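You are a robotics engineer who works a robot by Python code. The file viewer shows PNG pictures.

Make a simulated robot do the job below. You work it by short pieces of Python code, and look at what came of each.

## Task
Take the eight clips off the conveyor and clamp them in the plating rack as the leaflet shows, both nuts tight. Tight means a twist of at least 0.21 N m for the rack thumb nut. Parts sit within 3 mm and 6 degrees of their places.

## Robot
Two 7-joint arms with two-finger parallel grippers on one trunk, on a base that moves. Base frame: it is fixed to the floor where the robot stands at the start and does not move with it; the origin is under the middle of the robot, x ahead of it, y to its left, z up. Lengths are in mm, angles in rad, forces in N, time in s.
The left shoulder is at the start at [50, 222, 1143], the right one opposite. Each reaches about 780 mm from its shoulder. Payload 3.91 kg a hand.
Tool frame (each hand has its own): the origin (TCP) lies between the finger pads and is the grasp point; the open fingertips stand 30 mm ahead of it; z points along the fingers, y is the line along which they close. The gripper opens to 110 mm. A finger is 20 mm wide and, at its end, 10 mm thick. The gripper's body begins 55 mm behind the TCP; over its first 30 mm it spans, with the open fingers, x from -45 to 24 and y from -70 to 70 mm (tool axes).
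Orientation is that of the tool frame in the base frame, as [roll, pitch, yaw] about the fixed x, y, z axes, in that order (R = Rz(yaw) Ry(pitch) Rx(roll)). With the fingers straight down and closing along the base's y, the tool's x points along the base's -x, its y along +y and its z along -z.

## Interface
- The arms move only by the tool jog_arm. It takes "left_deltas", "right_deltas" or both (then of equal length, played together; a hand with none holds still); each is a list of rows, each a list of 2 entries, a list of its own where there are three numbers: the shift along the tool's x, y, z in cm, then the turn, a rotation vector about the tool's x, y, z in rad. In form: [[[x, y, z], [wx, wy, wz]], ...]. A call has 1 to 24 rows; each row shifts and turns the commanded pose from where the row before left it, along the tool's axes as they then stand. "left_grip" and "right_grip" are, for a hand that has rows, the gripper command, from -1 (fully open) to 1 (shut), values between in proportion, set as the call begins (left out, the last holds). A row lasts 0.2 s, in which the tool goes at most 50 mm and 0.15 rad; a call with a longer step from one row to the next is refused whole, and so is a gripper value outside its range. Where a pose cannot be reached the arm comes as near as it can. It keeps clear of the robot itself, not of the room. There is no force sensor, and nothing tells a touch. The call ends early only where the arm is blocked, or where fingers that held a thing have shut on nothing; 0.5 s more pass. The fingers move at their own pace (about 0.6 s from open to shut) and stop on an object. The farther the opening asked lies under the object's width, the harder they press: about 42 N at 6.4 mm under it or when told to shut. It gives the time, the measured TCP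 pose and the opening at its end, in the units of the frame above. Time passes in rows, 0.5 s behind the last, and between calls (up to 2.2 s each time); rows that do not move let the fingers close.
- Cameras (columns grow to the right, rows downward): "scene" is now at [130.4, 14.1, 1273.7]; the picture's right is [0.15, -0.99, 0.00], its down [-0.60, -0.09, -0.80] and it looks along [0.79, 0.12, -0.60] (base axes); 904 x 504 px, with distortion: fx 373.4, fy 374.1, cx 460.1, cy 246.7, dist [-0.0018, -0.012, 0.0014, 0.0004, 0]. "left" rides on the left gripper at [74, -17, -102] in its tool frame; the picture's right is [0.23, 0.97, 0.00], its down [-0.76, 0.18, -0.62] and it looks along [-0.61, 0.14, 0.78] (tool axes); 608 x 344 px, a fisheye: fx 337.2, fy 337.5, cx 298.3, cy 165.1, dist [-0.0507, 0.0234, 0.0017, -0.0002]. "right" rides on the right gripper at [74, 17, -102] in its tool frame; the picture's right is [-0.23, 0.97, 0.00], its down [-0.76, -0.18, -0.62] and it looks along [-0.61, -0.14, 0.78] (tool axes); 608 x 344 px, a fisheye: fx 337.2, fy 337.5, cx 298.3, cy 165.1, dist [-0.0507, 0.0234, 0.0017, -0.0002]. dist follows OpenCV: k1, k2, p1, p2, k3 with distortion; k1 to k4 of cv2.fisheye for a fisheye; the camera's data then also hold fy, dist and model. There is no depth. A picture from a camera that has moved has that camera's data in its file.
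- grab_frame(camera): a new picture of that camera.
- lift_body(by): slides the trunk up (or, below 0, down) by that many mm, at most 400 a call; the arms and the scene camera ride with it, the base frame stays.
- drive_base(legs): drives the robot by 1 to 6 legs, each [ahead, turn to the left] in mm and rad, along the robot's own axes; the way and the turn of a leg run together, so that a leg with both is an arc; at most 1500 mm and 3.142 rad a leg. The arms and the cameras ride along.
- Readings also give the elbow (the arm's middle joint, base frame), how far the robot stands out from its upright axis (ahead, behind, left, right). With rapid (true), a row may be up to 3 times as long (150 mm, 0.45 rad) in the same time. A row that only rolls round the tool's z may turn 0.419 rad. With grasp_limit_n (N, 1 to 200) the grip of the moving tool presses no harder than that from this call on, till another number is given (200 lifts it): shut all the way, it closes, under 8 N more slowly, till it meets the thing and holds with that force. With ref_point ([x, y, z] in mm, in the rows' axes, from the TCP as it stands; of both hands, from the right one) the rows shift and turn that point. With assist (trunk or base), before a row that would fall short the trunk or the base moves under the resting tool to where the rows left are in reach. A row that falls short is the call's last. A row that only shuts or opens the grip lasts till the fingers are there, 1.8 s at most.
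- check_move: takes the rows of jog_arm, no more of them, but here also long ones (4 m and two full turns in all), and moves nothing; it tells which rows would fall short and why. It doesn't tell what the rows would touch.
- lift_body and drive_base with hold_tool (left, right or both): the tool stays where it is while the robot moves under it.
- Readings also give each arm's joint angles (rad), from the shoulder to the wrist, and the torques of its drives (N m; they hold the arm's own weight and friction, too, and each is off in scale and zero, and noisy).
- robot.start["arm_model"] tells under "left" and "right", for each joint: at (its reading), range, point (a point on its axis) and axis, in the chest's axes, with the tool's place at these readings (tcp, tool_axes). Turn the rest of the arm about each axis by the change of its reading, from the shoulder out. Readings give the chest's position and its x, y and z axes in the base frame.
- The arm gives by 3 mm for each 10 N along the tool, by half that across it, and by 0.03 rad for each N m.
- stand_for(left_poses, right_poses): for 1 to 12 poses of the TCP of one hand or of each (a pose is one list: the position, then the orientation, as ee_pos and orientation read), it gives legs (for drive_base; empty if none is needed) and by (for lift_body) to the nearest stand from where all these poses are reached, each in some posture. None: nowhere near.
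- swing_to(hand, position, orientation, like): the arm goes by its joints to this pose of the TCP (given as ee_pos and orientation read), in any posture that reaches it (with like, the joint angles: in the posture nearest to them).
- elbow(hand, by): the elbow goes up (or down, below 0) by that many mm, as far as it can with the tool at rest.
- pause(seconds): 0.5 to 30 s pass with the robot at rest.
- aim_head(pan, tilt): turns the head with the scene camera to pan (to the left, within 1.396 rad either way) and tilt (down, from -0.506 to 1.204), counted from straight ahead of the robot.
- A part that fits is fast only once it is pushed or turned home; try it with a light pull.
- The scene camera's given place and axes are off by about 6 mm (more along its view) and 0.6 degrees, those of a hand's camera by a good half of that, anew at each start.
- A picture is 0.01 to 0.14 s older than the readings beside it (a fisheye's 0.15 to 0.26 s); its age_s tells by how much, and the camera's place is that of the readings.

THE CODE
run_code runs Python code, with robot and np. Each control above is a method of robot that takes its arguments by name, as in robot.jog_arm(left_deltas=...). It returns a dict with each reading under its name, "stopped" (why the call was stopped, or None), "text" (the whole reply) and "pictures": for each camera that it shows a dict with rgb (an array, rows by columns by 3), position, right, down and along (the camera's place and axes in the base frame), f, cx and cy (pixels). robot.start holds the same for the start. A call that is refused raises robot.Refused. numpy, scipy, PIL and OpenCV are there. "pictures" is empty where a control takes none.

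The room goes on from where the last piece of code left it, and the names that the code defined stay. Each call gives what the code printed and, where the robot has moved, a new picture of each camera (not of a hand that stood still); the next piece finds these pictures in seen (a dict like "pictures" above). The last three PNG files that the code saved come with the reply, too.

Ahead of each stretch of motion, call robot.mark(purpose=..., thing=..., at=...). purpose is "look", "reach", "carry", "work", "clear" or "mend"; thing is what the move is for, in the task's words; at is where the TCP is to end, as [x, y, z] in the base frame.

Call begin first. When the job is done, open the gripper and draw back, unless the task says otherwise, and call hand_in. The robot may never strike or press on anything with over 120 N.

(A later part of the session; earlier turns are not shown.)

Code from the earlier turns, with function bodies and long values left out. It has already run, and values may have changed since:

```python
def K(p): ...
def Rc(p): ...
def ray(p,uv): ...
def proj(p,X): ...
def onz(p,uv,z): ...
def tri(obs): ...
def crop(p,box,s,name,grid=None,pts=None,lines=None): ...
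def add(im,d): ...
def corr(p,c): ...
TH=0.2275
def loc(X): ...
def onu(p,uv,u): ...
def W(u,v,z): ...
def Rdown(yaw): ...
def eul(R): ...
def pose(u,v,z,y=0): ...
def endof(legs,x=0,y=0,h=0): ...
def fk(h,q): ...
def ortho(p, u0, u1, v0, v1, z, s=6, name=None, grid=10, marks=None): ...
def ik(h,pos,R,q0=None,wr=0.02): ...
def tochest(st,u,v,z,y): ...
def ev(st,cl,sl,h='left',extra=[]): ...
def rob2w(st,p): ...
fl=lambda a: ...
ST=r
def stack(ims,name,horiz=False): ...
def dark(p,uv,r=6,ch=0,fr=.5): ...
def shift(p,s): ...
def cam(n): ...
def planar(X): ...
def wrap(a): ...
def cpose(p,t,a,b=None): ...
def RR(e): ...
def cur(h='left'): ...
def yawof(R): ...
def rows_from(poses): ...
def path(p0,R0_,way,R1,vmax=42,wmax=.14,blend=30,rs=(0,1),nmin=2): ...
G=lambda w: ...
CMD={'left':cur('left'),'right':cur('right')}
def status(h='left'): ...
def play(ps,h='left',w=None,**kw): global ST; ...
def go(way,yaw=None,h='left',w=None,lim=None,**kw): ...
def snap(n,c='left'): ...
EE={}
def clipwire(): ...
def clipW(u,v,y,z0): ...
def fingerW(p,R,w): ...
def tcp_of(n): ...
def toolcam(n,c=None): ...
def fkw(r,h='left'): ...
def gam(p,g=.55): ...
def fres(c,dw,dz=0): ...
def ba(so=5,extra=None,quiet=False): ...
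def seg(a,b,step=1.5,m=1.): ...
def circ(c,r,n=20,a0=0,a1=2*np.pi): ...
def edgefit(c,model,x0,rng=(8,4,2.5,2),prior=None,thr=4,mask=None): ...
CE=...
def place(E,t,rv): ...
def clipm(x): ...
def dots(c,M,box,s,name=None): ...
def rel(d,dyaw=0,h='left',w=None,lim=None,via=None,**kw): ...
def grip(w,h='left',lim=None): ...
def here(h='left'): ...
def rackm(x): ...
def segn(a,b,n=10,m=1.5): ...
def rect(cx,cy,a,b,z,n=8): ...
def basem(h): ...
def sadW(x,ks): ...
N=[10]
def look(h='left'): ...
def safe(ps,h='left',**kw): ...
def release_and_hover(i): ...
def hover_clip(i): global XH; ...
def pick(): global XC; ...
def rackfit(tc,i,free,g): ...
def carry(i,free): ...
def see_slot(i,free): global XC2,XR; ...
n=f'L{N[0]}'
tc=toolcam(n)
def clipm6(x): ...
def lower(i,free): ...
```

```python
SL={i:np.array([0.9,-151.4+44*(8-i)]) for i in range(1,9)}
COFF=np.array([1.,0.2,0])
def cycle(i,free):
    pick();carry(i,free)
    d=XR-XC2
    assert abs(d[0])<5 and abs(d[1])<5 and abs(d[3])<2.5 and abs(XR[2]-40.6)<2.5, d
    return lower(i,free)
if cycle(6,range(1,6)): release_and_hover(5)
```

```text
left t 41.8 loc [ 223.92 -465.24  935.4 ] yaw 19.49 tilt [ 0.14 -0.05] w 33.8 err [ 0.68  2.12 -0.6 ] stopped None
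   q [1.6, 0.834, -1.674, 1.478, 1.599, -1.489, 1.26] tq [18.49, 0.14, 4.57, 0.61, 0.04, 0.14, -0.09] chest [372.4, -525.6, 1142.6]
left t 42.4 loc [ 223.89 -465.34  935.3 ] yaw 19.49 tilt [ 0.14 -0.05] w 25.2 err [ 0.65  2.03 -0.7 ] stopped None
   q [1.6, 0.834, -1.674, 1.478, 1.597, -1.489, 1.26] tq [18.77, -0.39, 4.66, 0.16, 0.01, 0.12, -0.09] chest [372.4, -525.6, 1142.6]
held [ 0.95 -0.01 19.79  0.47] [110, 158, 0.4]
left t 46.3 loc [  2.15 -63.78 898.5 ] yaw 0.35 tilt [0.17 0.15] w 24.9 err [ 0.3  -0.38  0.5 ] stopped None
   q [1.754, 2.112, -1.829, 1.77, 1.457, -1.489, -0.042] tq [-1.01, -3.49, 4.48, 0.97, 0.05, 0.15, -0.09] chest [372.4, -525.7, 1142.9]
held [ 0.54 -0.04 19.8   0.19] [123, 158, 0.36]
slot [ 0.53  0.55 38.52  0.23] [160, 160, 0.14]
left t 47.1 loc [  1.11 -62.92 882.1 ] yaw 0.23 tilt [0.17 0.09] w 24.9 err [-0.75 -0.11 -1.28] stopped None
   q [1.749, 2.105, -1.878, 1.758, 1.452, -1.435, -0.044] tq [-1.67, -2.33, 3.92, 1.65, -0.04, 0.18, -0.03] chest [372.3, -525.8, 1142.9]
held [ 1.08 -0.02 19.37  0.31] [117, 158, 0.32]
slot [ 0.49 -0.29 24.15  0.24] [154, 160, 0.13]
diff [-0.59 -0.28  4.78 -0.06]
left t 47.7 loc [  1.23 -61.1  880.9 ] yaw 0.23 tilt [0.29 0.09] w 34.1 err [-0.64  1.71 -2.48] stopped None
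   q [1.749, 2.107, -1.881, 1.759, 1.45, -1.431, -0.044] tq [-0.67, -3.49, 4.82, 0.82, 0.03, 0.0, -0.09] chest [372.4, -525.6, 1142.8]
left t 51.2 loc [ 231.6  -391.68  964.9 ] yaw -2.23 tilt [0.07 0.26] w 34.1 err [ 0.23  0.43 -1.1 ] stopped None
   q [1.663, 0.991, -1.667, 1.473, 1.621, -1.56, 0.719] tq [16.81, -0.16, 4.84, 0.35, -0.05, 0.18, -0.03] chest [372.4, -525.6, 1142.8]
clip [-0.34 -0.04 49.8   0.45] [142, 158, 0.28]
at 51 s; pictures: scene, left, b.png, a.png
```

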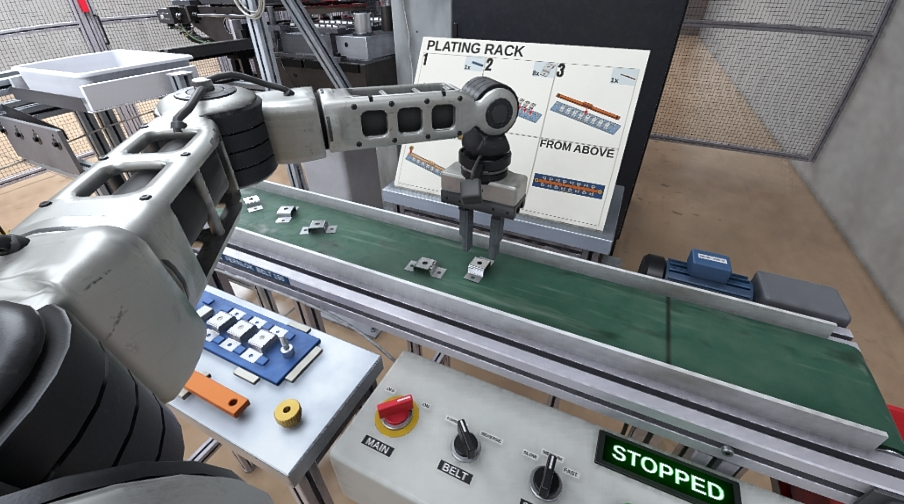

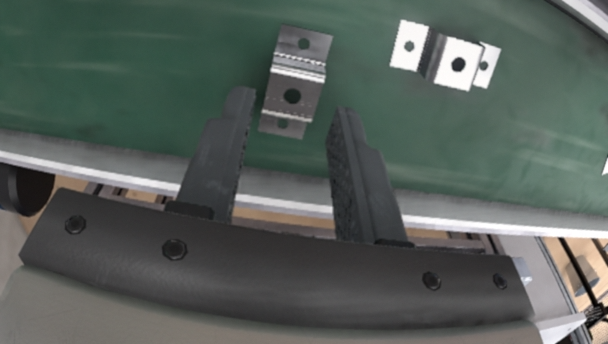

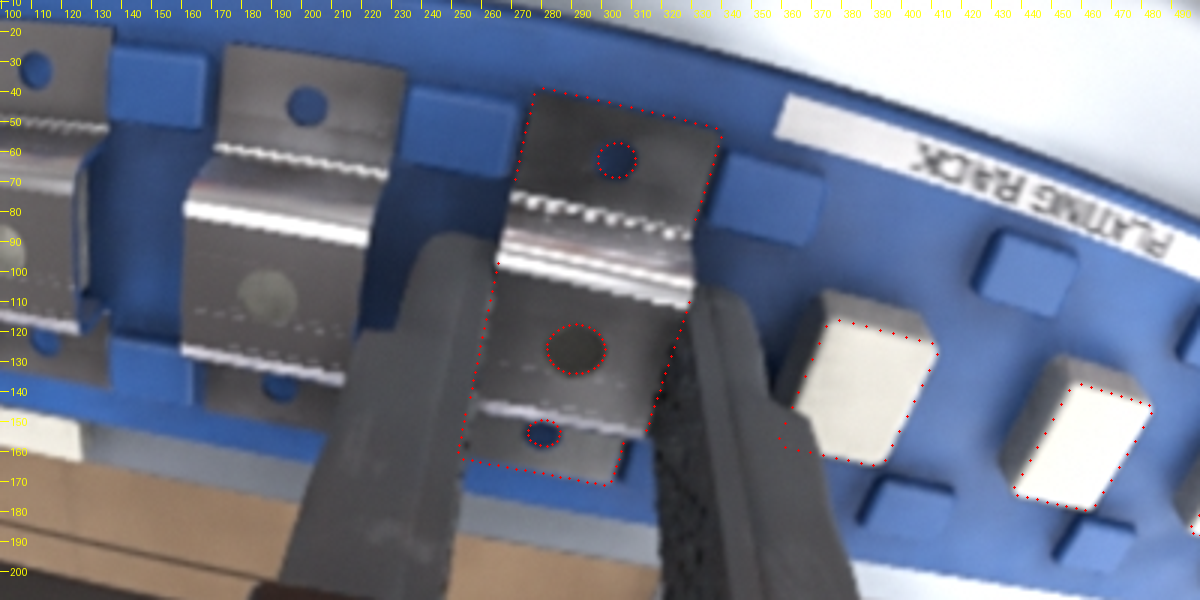

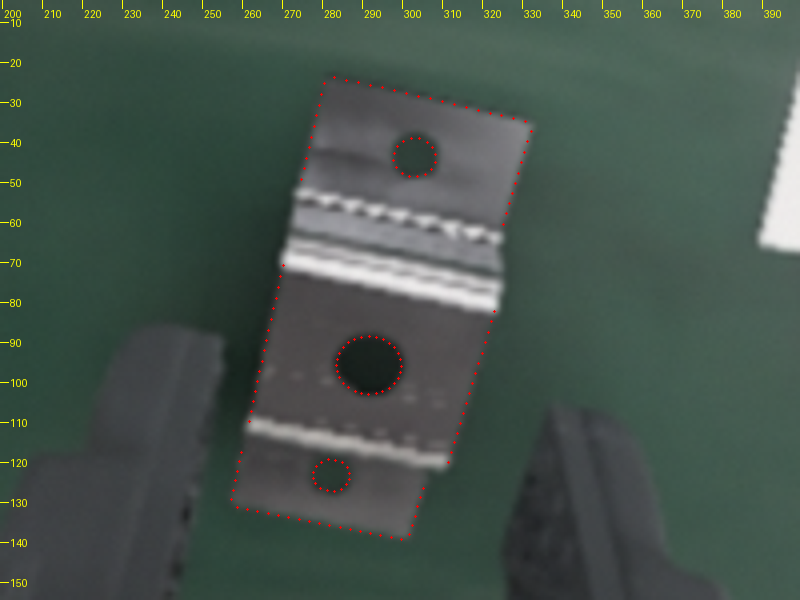

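```python
for n in sorted([k for k in EE if k[0]=='L'],key=lambda s:int(s[1:])): print(n,loc(tcp_of(n)[0]),loc(EE[n][0]))
def zcheck():
    n=f'L{N[0]}';x=edgefit(toolcam(n),clipm,XH,rng=(2,2))[0];zz=(tcp_of(n)[0][2]+EE[n][0][2])/2;print('free z',x,'reading',zz);return abs(zz-965.3)<1.5
assert zcheck()
if cycle(5,range(1,5)): release_and_hover(4);zcheck()
```

```text
L3 [ 189.64 -695.96  969.79] [ 189.15 -696.56  967.7 ]
L4 [ 191.06 -698.77  935.66] [ 191.93 -697.82  934.5 ]
L5 [   2.95 -150.4   899.96] [   2.85 -151.19  899.6 ]
L6 [   1.19 -150.83  881.42] [   0.57 -150.86  882.7 ]
L11 [ 234.43 -581.58  965.93] [ 234.69 -581.87  965.7 ]
L12 [ 234.22 -580.54  936.85] [ 233.66 -580.1   935.  ]
L13 [   1.92 -105.88  898.78] [   3.72 -106.22  896.7 ]
L14 [   2.21 -104.97  884.23] [   2.55 -107.7   882.9 ]
L15 [ 224.92 -466.53  964.74] [ 224.99 -467.23  964.5 ]
L16 [ 225.53 -465.32  935.11] [ 223.89 -465.34  935.3 ]
L17 [  2.07 -63.73 897.97] [  2.15 -63.78 898.5 ]
L18 [  2.25 -63.73 882.74] [  1.11 -62.92 882.1 ]
L19 [ 232.03 -391.28  964.45] [ 231.6  -391.68  964.9 ]
free z [-0.61  0.03 50.44  0.4 ] reading 964.6752281342754
left t 52.1 loc [ 233.91 -391.49  934.3 ] yaw -2.8 tilt [0.01 0.21] w 34.1 err [ 2.19  0.68 -1.7 ] stopped None
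   q [1.6, 0.988, -1.676, 1.468, 1.592, -1.496, 0.709] tq [17.21, 0.36, 4.47, 0.36, -0.04, 0.14, -0.02] chest [372.4, -525.6, 1142.8]
left t 52.9 loc [ 232.63 -390.79  935.4 ] yaw -2.8 tilt [0.01 0.21] w 24.7 err [ 0.92  1.38 -0.6 ] stopped None
   q [1.6, 0.99, -1.674, 1.468, 1.593, -1.497, 0.709] tq [17.44, 0.22, 4.62, 0.44, 0.03, 0.08, -0.06] chest [372.5, -525.6, 1142.8]
held [ 0.63 -0.05 19.8  -0.25] [119, 158, 0.38]
left t 56.4 loc [  2.36 -17.64 896.2 ] yaw 0.18 tilt [-0.11  0.03] w 24.7 err [ 0.83  1.76 -1.8 ] stopped None
   q [1.773, 2.079, -1.834, 1.58, 1.47, -1.491, -0.197] tq [-0.41, -3.8, 4.72, 1.53, -0.02, 0.13, -0.04] chest [372.5, -525.6, 1143.2]
held [ 0.5   0.05 19.81 -0.44] [107, 158, 0.39]
slot [-0.16 -1.58 41.12  0.28] [128, 128, 0.12]
left t 57.2 loc [  0.95 -20.18 882.1 ] yaw -0.34 tilt [0.   0.21] w 24.7 err [-1.24  0.85  1.32] stopped None
   q [1.772, 2.077, -1.88, 1.581, 1.468, -1.44, -0.199] tq [-0.76, -4.77, 2.54, 1.73, 0.57, 0.21, -0.24] chest [372.1, -526.1, 1143.4]
held [ 1.9  -0.22 18.4  -0.27] [107, 158, 0.32]
slot [ 0.06  0.86 24.17 -0.32] [124, 128, 0.14]
diff [-1.83  1.08  5.76 -0.05]
at 57 s; pictures: scene, left, a.png, b.png
```

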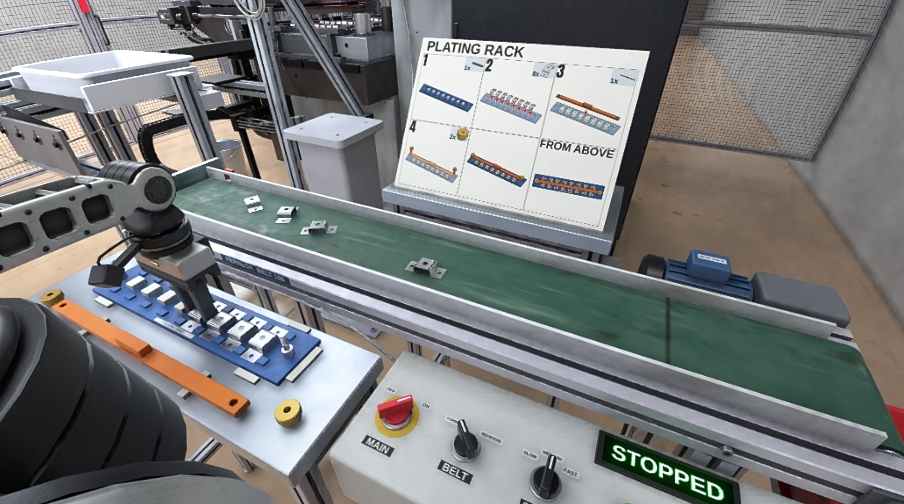

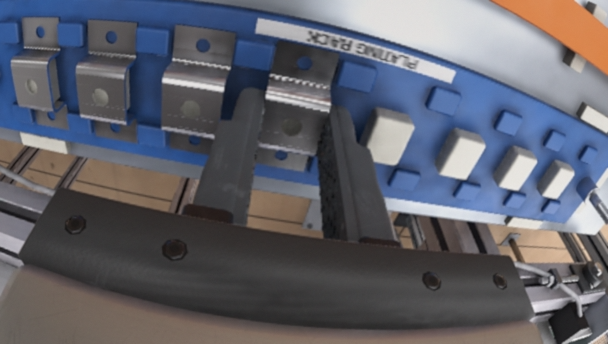

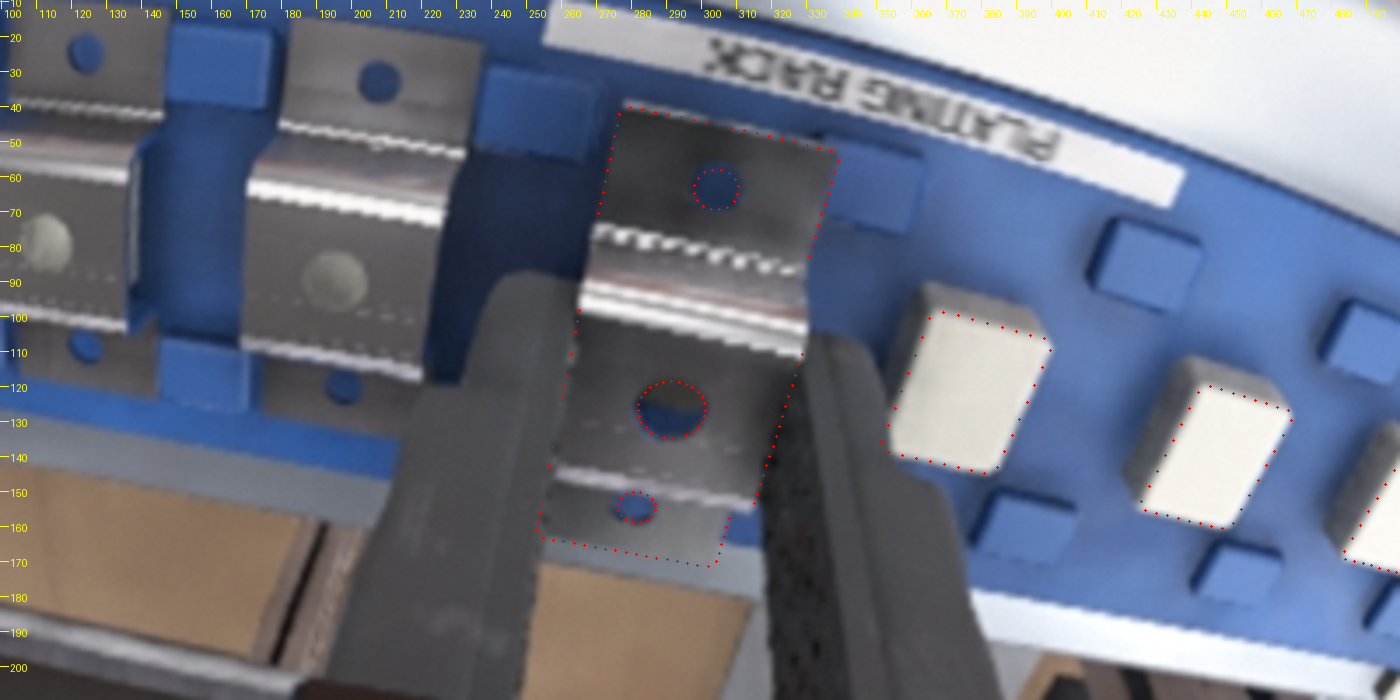

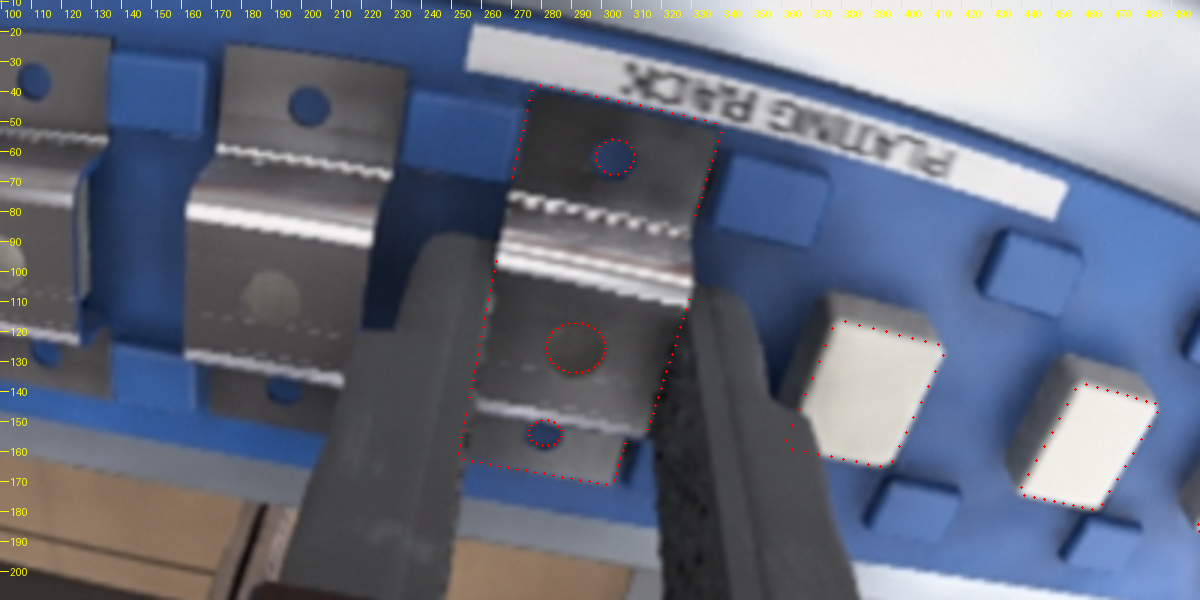

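```python
def lower(i,free):
    d=XR-XC2
    rel((d[0]*.8,d[1]*.7,XR[2]-23.9),d[3],via=(d[0]*.8,d[1]*.7,6),vmax=9,blend=3)
    n,tc=look();xc,*q=edgefit(tc,clipm,XC2,rng=(1.5,1.5),prior=lambda x:[(x[2]-19.8)*10]);print('held',xc,q)
    xr,q2,M=rackfit(tc,i,free,[xc[0],0,24,0]);print('slot',xr,q2)
    dots(tc,np.vstack([clipm(xc),M]),(100,10,500,210),3,'b.png')
    e=xr-xc;print('diff',e)
    return abs(e[0])<1.6 and abs(e[1])<1.3 and xr[2]<25 and abs(xc[2]-19.8)<1.2
release_and_hover(4);zcheck()
```

```text
left t 58.2 loc [  1.48 -20.1  878.8 ] yaw -0.74 tilt [0.   0.26] w 34.0 err [-0.71  0.93 -1.98] stopped None
   q [1.772, 2.077, -1.888, 1.585, 1.468, -1.429, -0.204] tq [-0.51, -2.95, 4.66, 1.36, 0.0, 0.11, -0.15] chest [372.3, -525.8, 1143.1]
left t 62.0 loc [ 194.87 -312.25  963.5 ] yaw -86.81 tilt [0.08 0.12] w 34.0 err [ 0.34  1.42 -2.5 ] stopped None
   q [1.653, 1.255, -1.646, 1.632, 1.593, -1.573, -0.86] tq [13.16, -0.37, 4.78, 0.69, -0.09, 0.16, -0.06] chest [372.0, -526.1, 1145.6]
clip [ 0.83  0.25 47.88 -0.04] [144, 158, 0.14]
free z [ 0.87  0.24 47.83 -0.06] reading 963.7398547864907
at 62 s; pictures: scene, left, a.png
```

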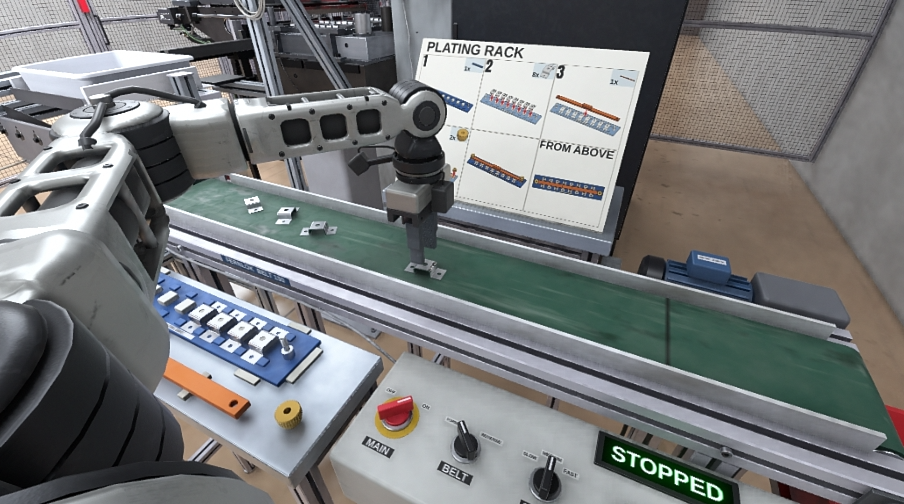

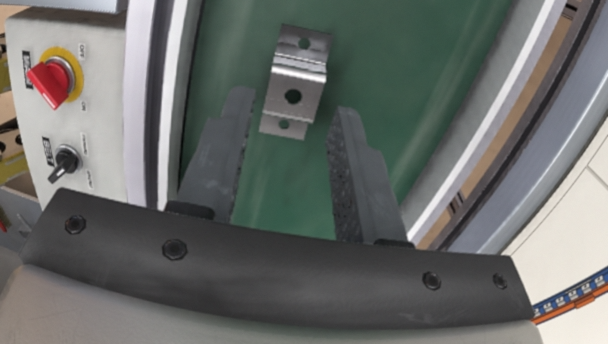

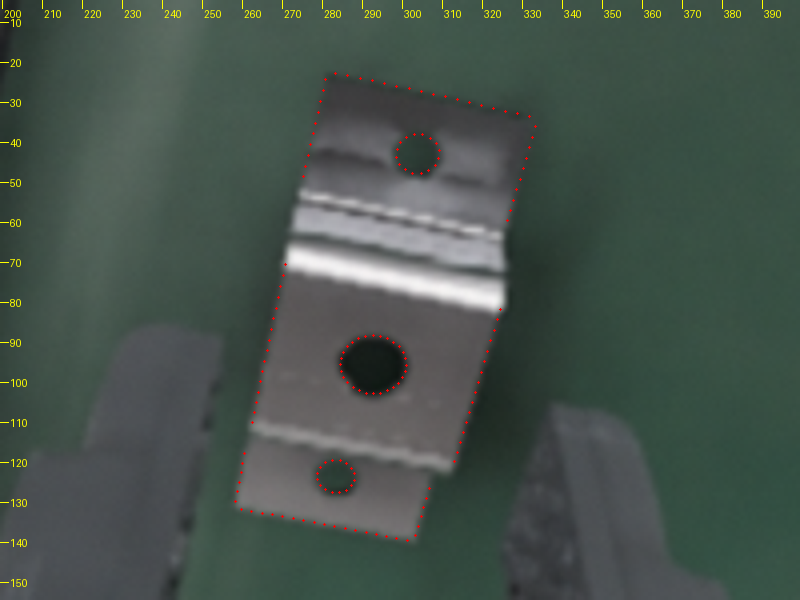

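```python
CMD['left']=(CMD['left'][0]+[0,0,-1.2],CMD['left'][1])
def pick():
    global XC
    rel((XH[0]+.5,XH[1],float(np.clip(XH[2]-19.8,27.5,31.5))),XH[3],vmax=14)
    grip(0,lim=25)
    n,tc=look();XC,*q=edgefit(tc,clipm,[0,0,19.8,0],rng=(5,3,2,2),prior=lambda x:[(x[2]-19.8)*20]);print('held',XC,q)
    assert 23.5<ST['left_width']<26.8
if cycle(4,range(1,4)): release_and_hover(3);zcheck()
```

```text
left t 63.0 loc [ 194.89 -310.4   935.2 ] yaw -86.69 tilt [0.08 0.12] w 34.0 err [ 0.19  1.92 -1.52] stopped None
   q [1.593, 1.255, -1.662, 1.628, 1.571, -1.503, -0.862] tq [13.77, 0.3, 4.57, 0.67, -0.01, 0.09, -0.07] chest [372.0, -526.1, 1145.6]
left t 63.7 loc [ 194.89 -310.4   935.1 ] yaw -86.69 tilt [0.08 0.12] w 24.9 err [ 0.19  1.92 -1.62] stopped None
   q [1.593, 1.257, -1.662, 1.628, 1.571, -1.503, -0.862] tq [13.52, -0.19, 4.73, 0.37, -0.02, 0.06, -0.11] chest [372.0, -526.1, 1145.6]
held [-0.21 -0.3  19.8  -0.16] [116, 158, 0.34]
left t 67.4 loc [  1.79  24.68 897.3 ] yaw 0.01 tilt [ 0.06 -0.09] w 24.9 err [ 1.11  0.08 -0.7 ] stopped None
   q [1.78, 2.028, -1.833, 1.377, 1.496, -1.482, -0.356] tq [0.18, -4.27, 4.75, 0.83, -0.04, 0.15, -0.08] chest [372.0, -526.9, 1143.1]
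held [-0.05 -0.29 19.8  -0.24] [116, 158, 0.3]
slot [ 0.51 -0.7  41.09  0.17] [98, 96, 0.12]
left t 68.3 loc [  0.77  24.71 883.8 ] yaw -0.22 tilt [-0.17 -0.15] w 24.9 err [0.53 0.4  2.99] stopped None
   q [1.782, 2.026, -1.881, 1.37, 1.506, -1.436, -0.363] tq [-1.7, -3.35, 3.26, 1.61, 0.11, 0.45, -0.21] chest [372.1, -527.2, 1144.0]
held [-0.18 -0.3  19.81 -0.39] [123, 158, 0.29]
slot [-0.88  0.26 25.23 -0.04] [92, 96, 0.12]
diff [-0.7   0.56  5.43  0.35]
at 68 s; pictures: scene, left, a.png, b.png
```

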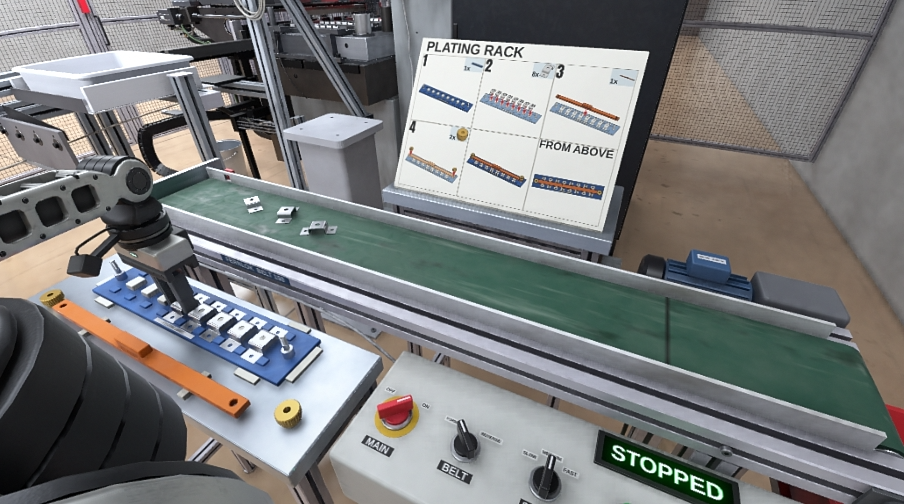

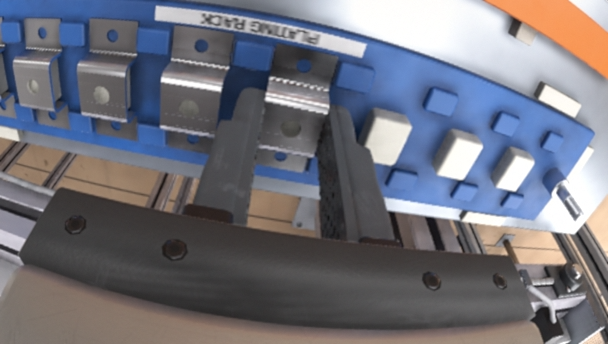

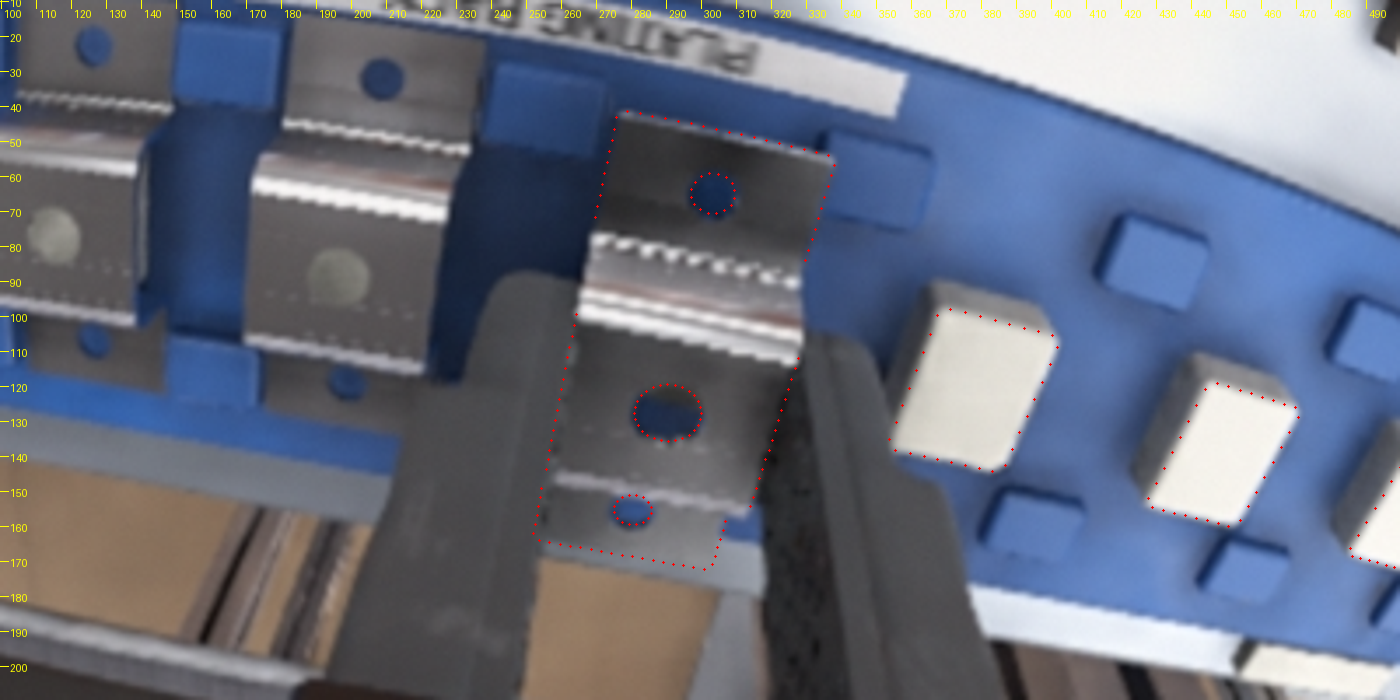

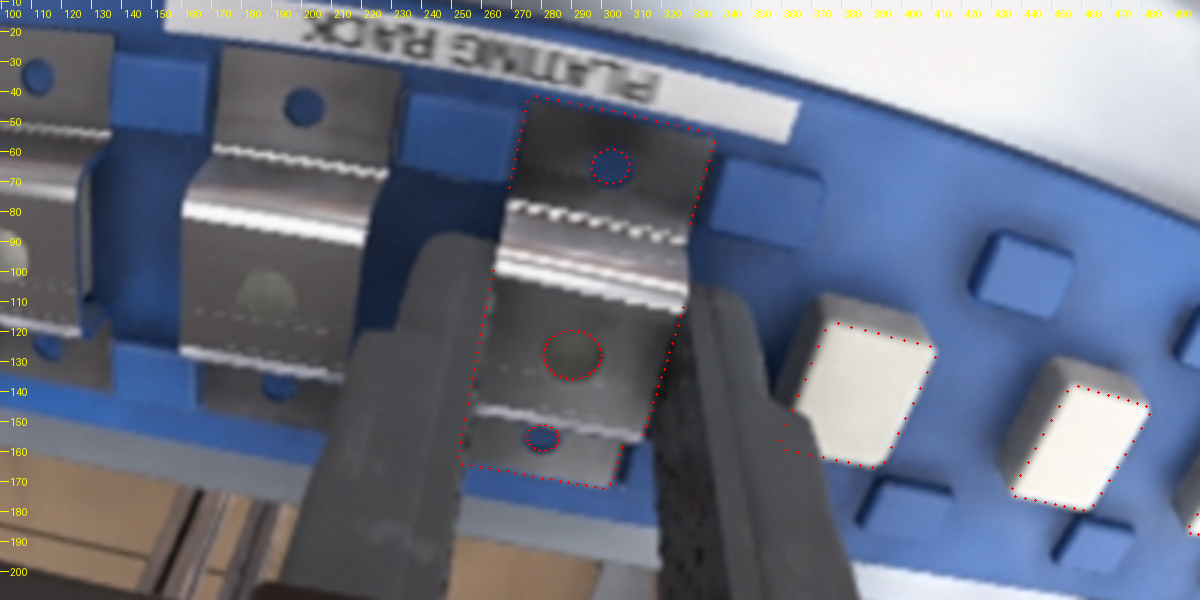

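```python
tc=toolcam(f'L{N[0]}')
a=edgefit(tc,clipm,[-.5,-44,21.3,0],rng=(4,2,2));b=edgefit(tc,clipm,[-1,0,21.3,0],rng=(1.5,1.5));print(a,b)
if abs(a[0][2]-b[0][2])<1.3: release_and_hover(3);zcheck()
```

```text
(array([  0.95, -44.  ,  19.82,   0.31]), 117, 158, 0.22) (array([-0.77, -0.1 , 20.71, -0.43]), 124, 158, 0.31)
left t 69.0 loc [  0.83  25.42 881.1 ] yaw -0.28 tilt [ 0.11 -0.02] w 34.0 err [0.59 1.1  0.29] stopped None
   q [1.782, 2.026, -1.888, 1.374, 1.504, -1.428, -0.361] tq [-0.09, -3.77, 4.17, 0.75, 0.03, 0.17, -0.09] chest [371.6, -525.9, 1143.8]
left t 71.9 loc [217.19 -73.53 966.2 ] yaw -59.42 tilt [ 0.12 -0.13] w 34.0 err [1.48 1.37 0.2 ] stopped None
   q [1.602, 1.33, -1.576, 0.885, 1.564, -1.593, -1.201] tq [11.59, -0.5, 3.52, 0.14, -0.01, 0.21, -0.11] chest [372.3, -526.2, 1146.5]
clip [ 1.67 -2.28 49.8   0.91] [131, 158, 0.23]
free z [ 1.62 -2.27 49.82  0.9 ] reading 965.9545560583806
at 72 s; pictures: scene, left, a.png
```

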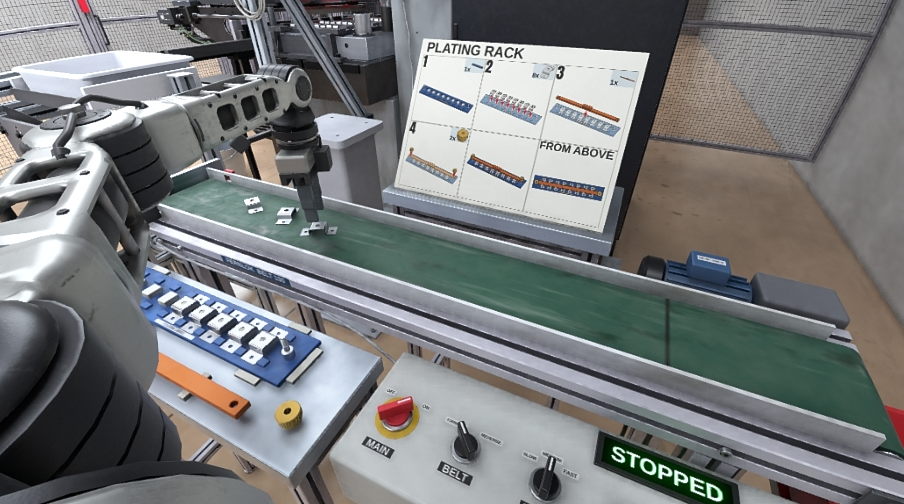

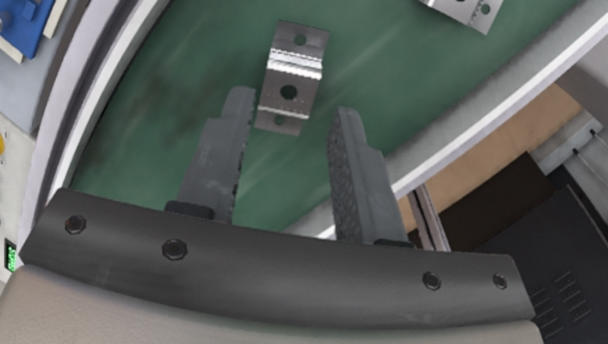

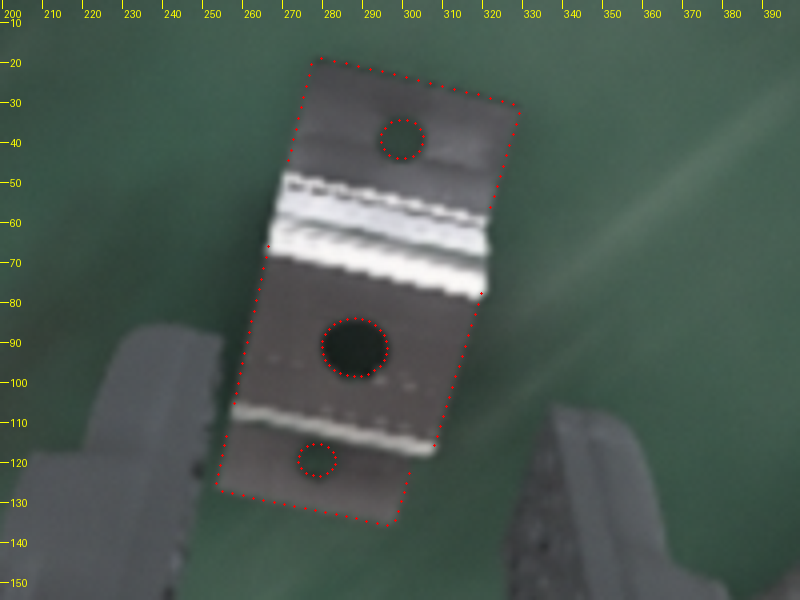

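```python
pick();carry(3,[1,2])
# richer rack model (guides and plate edges), sized on this picture
def extras(i,p,ks=(-1.5,-.5,.5,1.5,2.5)):
    xi,xo,hw,zt,pf,pn,pe=p;E=[]
    for k in ks:
        if not 0.4<i-k<8.6: continue
        y=44*k
        E+=[segn((xi,y-hw,zt),(xi,y+hw,zt),8)]
        if abs(k)>1: E+=[segn((xi,y+np.sign(k)*hw,zt),(xo,y+np.sign(k)*hw,zt),6)]
    ye=44*(i-1)+pe
    E+=[segn((pf,50,9.8),(pf,ye-1,9.8),12),segn((-38,ye,9.8),(38,ye,9.8),25)]
    return np.vstack(E)
tc=toolcam(f'L{N[0]}')
m=lambda p:place(extras(3,p),XR[:3],[0,0,XR[3]/57.296])
p0=np.array([18.6,29,7.4,7,-40.5,41,65])
PX,*q=edgefit(tc,m,p0,rng=(3,2,2),prior=lambda p:(p-p0)*.3,thr=2);print(PX,q)
dots(tc,m(PX),(100,0,608,240),3,'b.png')
```

```text
left t 72.9 loc [213.88 -73.17 934.6 ] yaw -60.4 tilt [ 0.08 -0.09] w 34.0 err [ 1.24  1.   -1.4 ] stopped None
   q [1.518, 1.34, -1.585, 0.901, 1.604, -1.511, -1.215] tq [11.53, 1.83, 3.55, 0.31, 0.06, 0.15, -0.03] chest [372.3, -526.1, 1146.5]
left t 73.7 loc [213.88 -73.17 934.6 ] yaw -60.28 tilt [ 0.09 -0.08] w 24.9 err [ 1.24  1.   -1.4 ] stopped None
   q [1.518, 1.34, -1.585, 0.901, 1.604, -1.511, -1.215] tq [11.7, 1.02, 3.68, 0.04, 0.0, 0.12, -0.1] chest [372.3, -526.1, 1146.5]
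held [-0.83 -0.02 19.8  -0.24] [109, 158, 0.29]
left t 76.6 loc [  1.54  69.7  897.3 ] yaw -0.05 tilt [0.   0.09] w 24.9 err [ 1.46  1.1  -0.7 ] stopped None
   q [1.803, 1.955, -1.857, 1.14, 1.522, -1.47, -0.522] tq [-0.71, -5.08, 4.23, -0.02, 0.05, 0.05, -0.17] chest [371.8, -525.8, 1144.7]
held [-0.93 -0.05 19.8  -0.36] [115, 158, 0.35]
slot [-0.54 -0.29 40.43  0.04] [66, 64, 0.11]
[ 18.96  29.     8.16   6.75 -41.22  41.    65.22] [79, 95, 0.16]
at 77 s; pictures: scene, left, a.png, b.png
```

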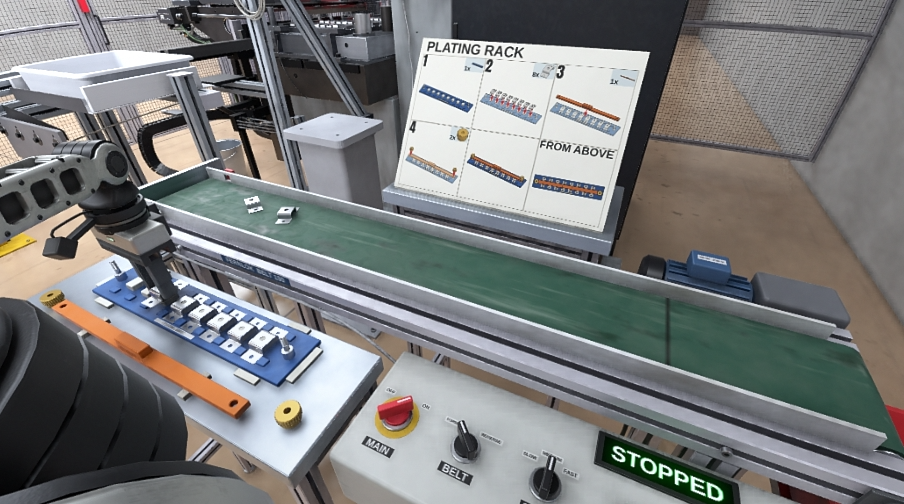

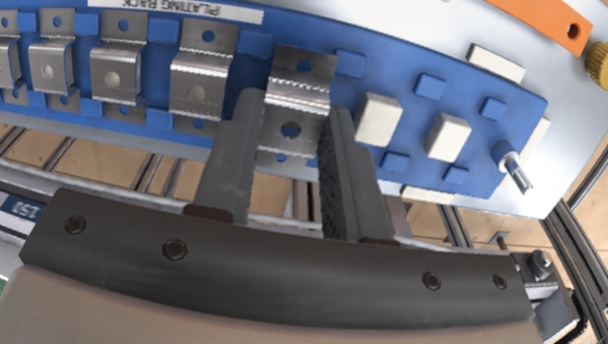

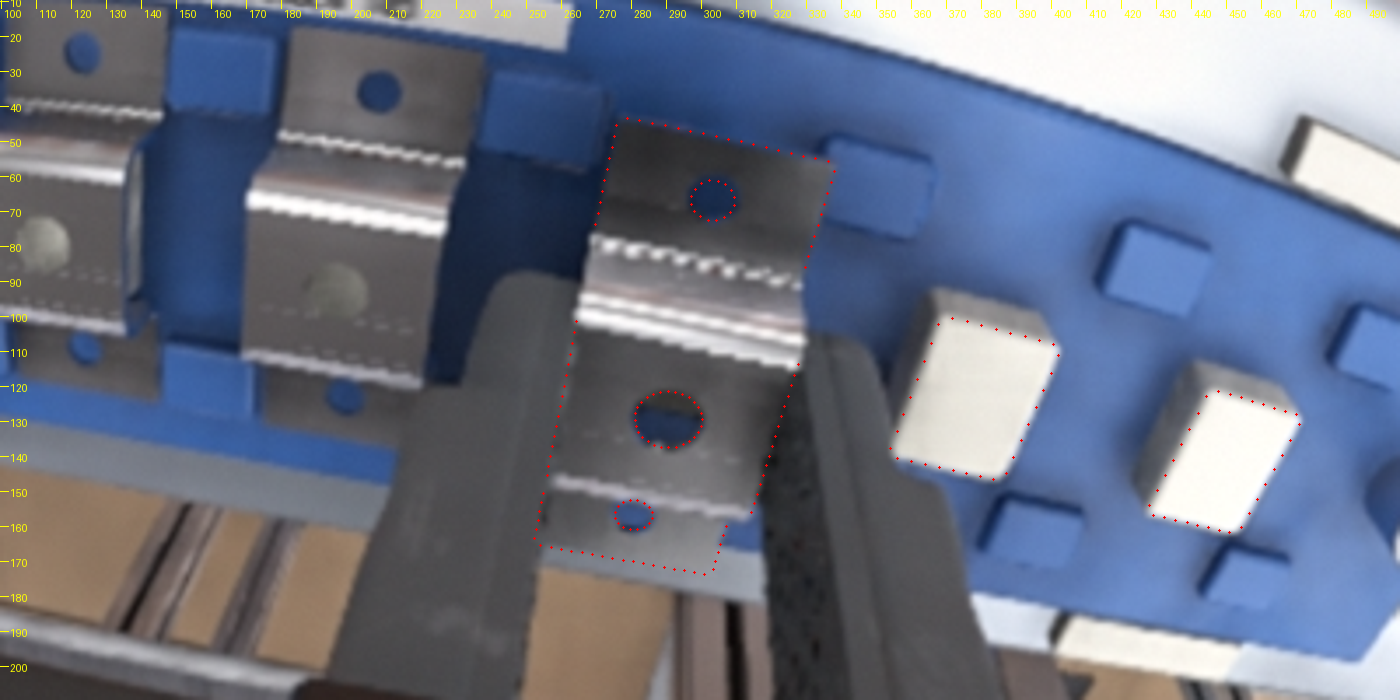

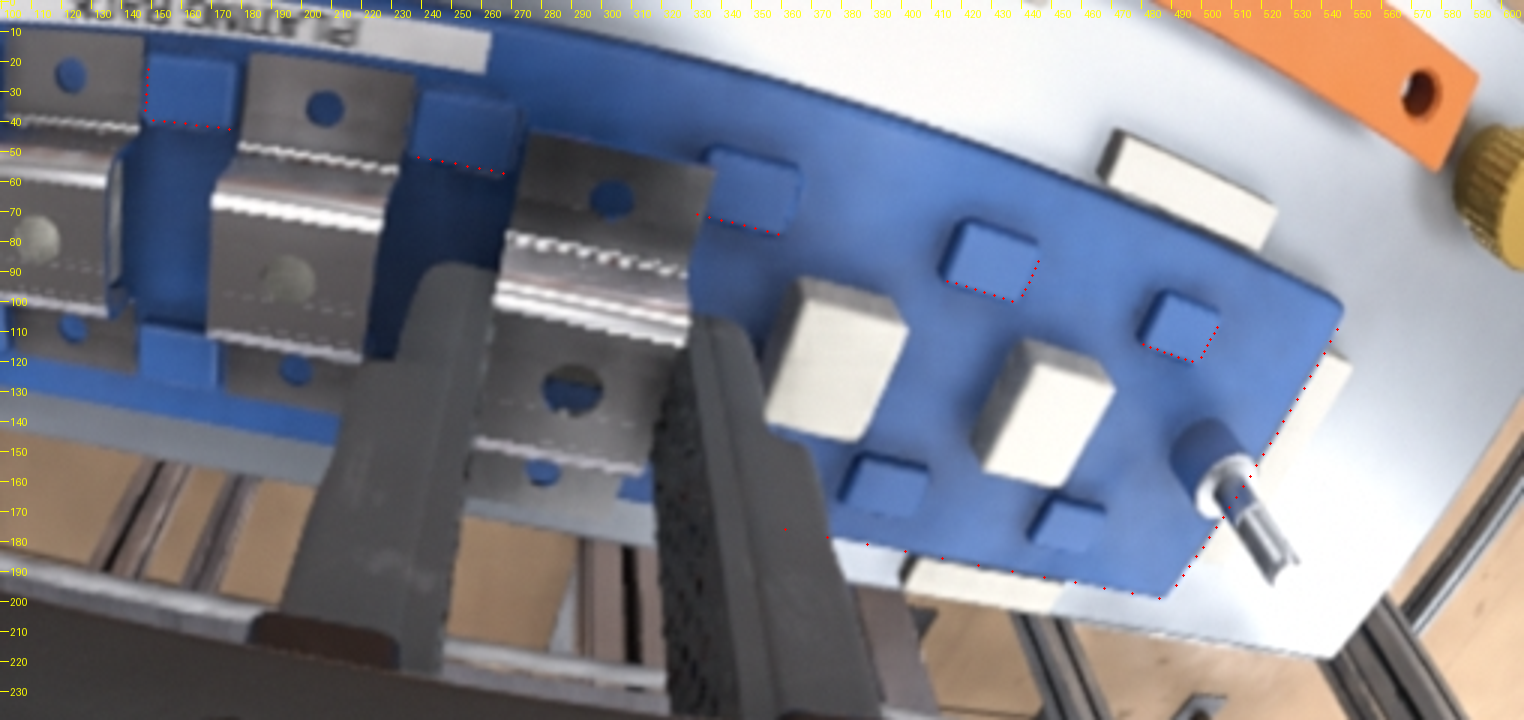

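```python
NS3=f'L{N[0]}';XR3=XR.copy()
print(lower(3,[1,2]))
def cpos():
    A=np.array(ST['chest axes']);return ST['chest position'][0],ST['chest position'][1],np.arctan2(A[0][1],A[0][0])
print(loc([*cpos()[:2],0]),cpos()[2]-TH)
for st in [(-420,-60,-.5),(-440,-60,-.5),(-460,-60,-.5),(-440,-100,-.8),(-440,0,-.8),(-440,-200,-1.57),(-400,-100,-1.57),(-420,-150,0)]:
    Lp=[fl(list(rob2w(st,p))+eul(Rdown(TH+st[2]))) for p in [(590,222,930),(50,760,930)]]
    Rp=[fl(list(rob2w(st,p))+eul(Rdown(TH+st[2]))) for p in [(590,-222,930),(50,-760,930)]]
    r=robot.stand_for(left_poses=Lp,right_poses=Rp);print(st,r['legs'] and endof(r['legs'],*cpos()))
```

```text
left t 77.3 loc [  0.86  69.86 883.3 ] yaw -0.11 tilt [0.   0.03] w 24.9 err [1.09 1.43 1.83] stopped None
   q [1.812, 1.946, -1.922, 1.121, 1.548, -1.419, -0.532] tq [0.22, -4.15, 3.31, -0.14, 0.0, 0.37, -0.15] chest [371.7, -526.2, 1144.8]
held [-0.92 -0.03 19.81 -0.26] [140, 158, 0.16]
slot [-0.86 -0.01 27.33 -0.08] [60, 64, 0.09]
diff [0.06 0.03 7.52 0.18]
False
[-338.53 -587.84    0.  ] -0.27892153648775536
(-420, -60, -0.5) None
(-440, -60, -0.5) None
(-460, -60, -0.5) (array([-431.01,  -93.32]), np.float64(-0.2789215364877553))
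(-440, -100, -0.8) (array([-431.01,  -93.32]), np.float64(-0.8029215364877553))
(-440, 0, -0.8) None
(-440, -200, -1.57) None
(-400, -100, -1.57) None
(-420, -150, 0) None
at 77 s; pictures: scene, left, b.png
```

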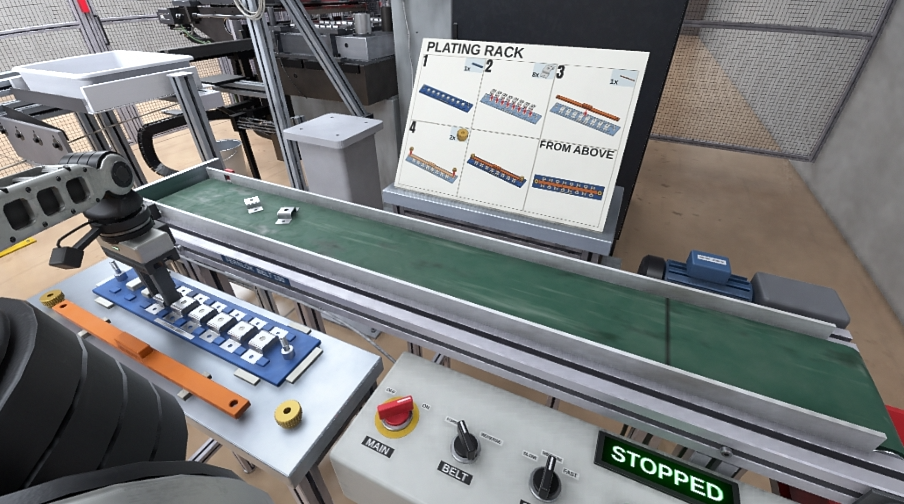

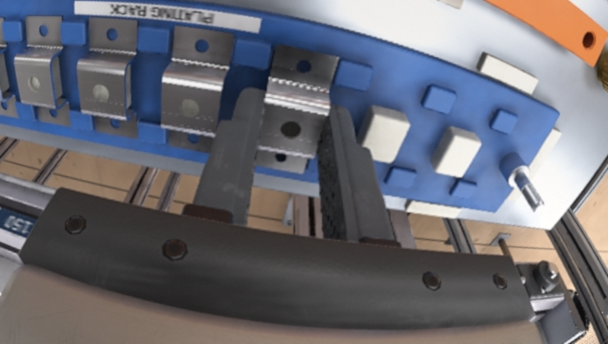

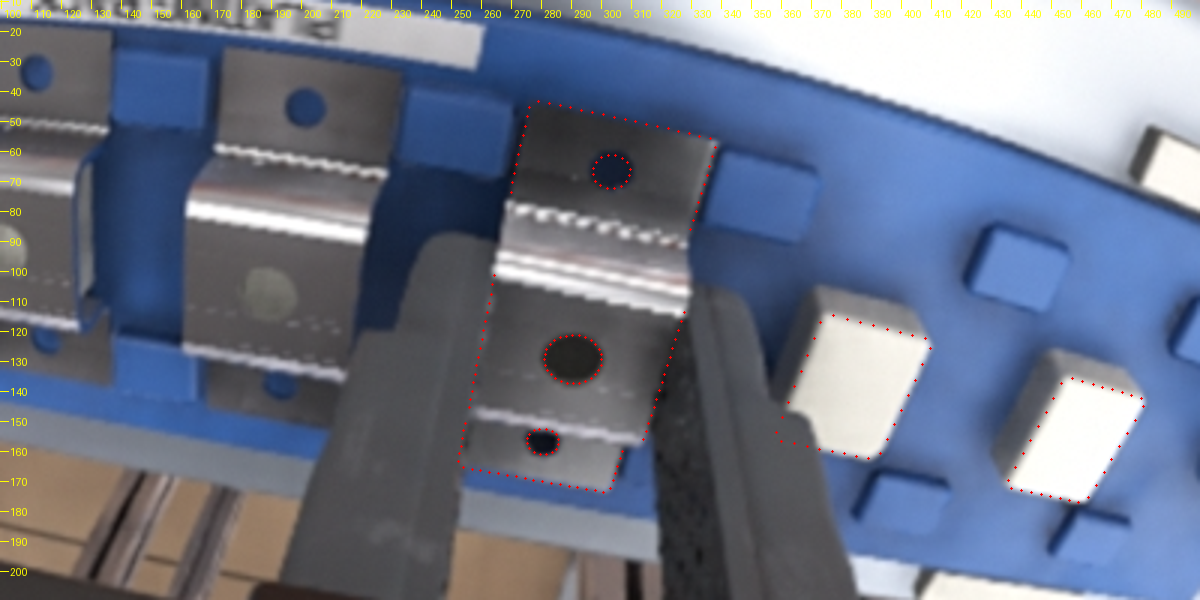

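```python
n=f'L{N[0]}';tc=toolcam(n)
print(edgefit(tc,clipm,[-1,-44,23,0],rng=(4,2,2)),edgefit(tc,clipm,[-1,0,20,0],rng=(1.5,1.5)))
print(edgefit(tc,clipm6,[-1,0,20,0,0,0],rng=(2,1.5)))
print(loc(tcp_of(n)[0]),loc(tcp_of(NS3)[0]),here())
def rackfit(tc,i,free,g):
    E=np.vstack([rect(0,44*(i-k),11.88,9.25,0) for k in free if abs(i-k)<=5]+[extras(i,PX)])
    m=lambda x:place(E,x[:3],[0,0,x[3]/57.296])
    x,*q=edgefit(tc,m,g,rng=(5,2.5,2,2),prior=lambda x:[(x[2]-g[2])*1.,x[3]*3],thr=2);return x,q,m(x)
print(rackfit(tc,3,[1,2],[-.8,0,26,0])[:2])
s=snap('S6','scene')
crop(gam(tc,.7),(220,25,390,190),7,'a.png');crop(s,(130,270,230,350),10,'b.png')
```

```text
(array([  1.46, -43.62,  19.87,   0.3 ]), 104, 158, 0.35) (array([-1.08, -0.01, 20.14, -0.23]), 139, 158, 0.15)
(array([-1.09, -0.04, 20.12, -0.24, -0.3 ,  0.06]), 140, 158, 0.18)
[  0.87  70.52 883.29] [  0.85  69.3  897.99] [ -0.24  68.43 881.47]
(array([-0.92, -0.01, 27.38, -0.08]), [138, 159, 0.14])
at 77 s; pictures: a.png, b.png
```

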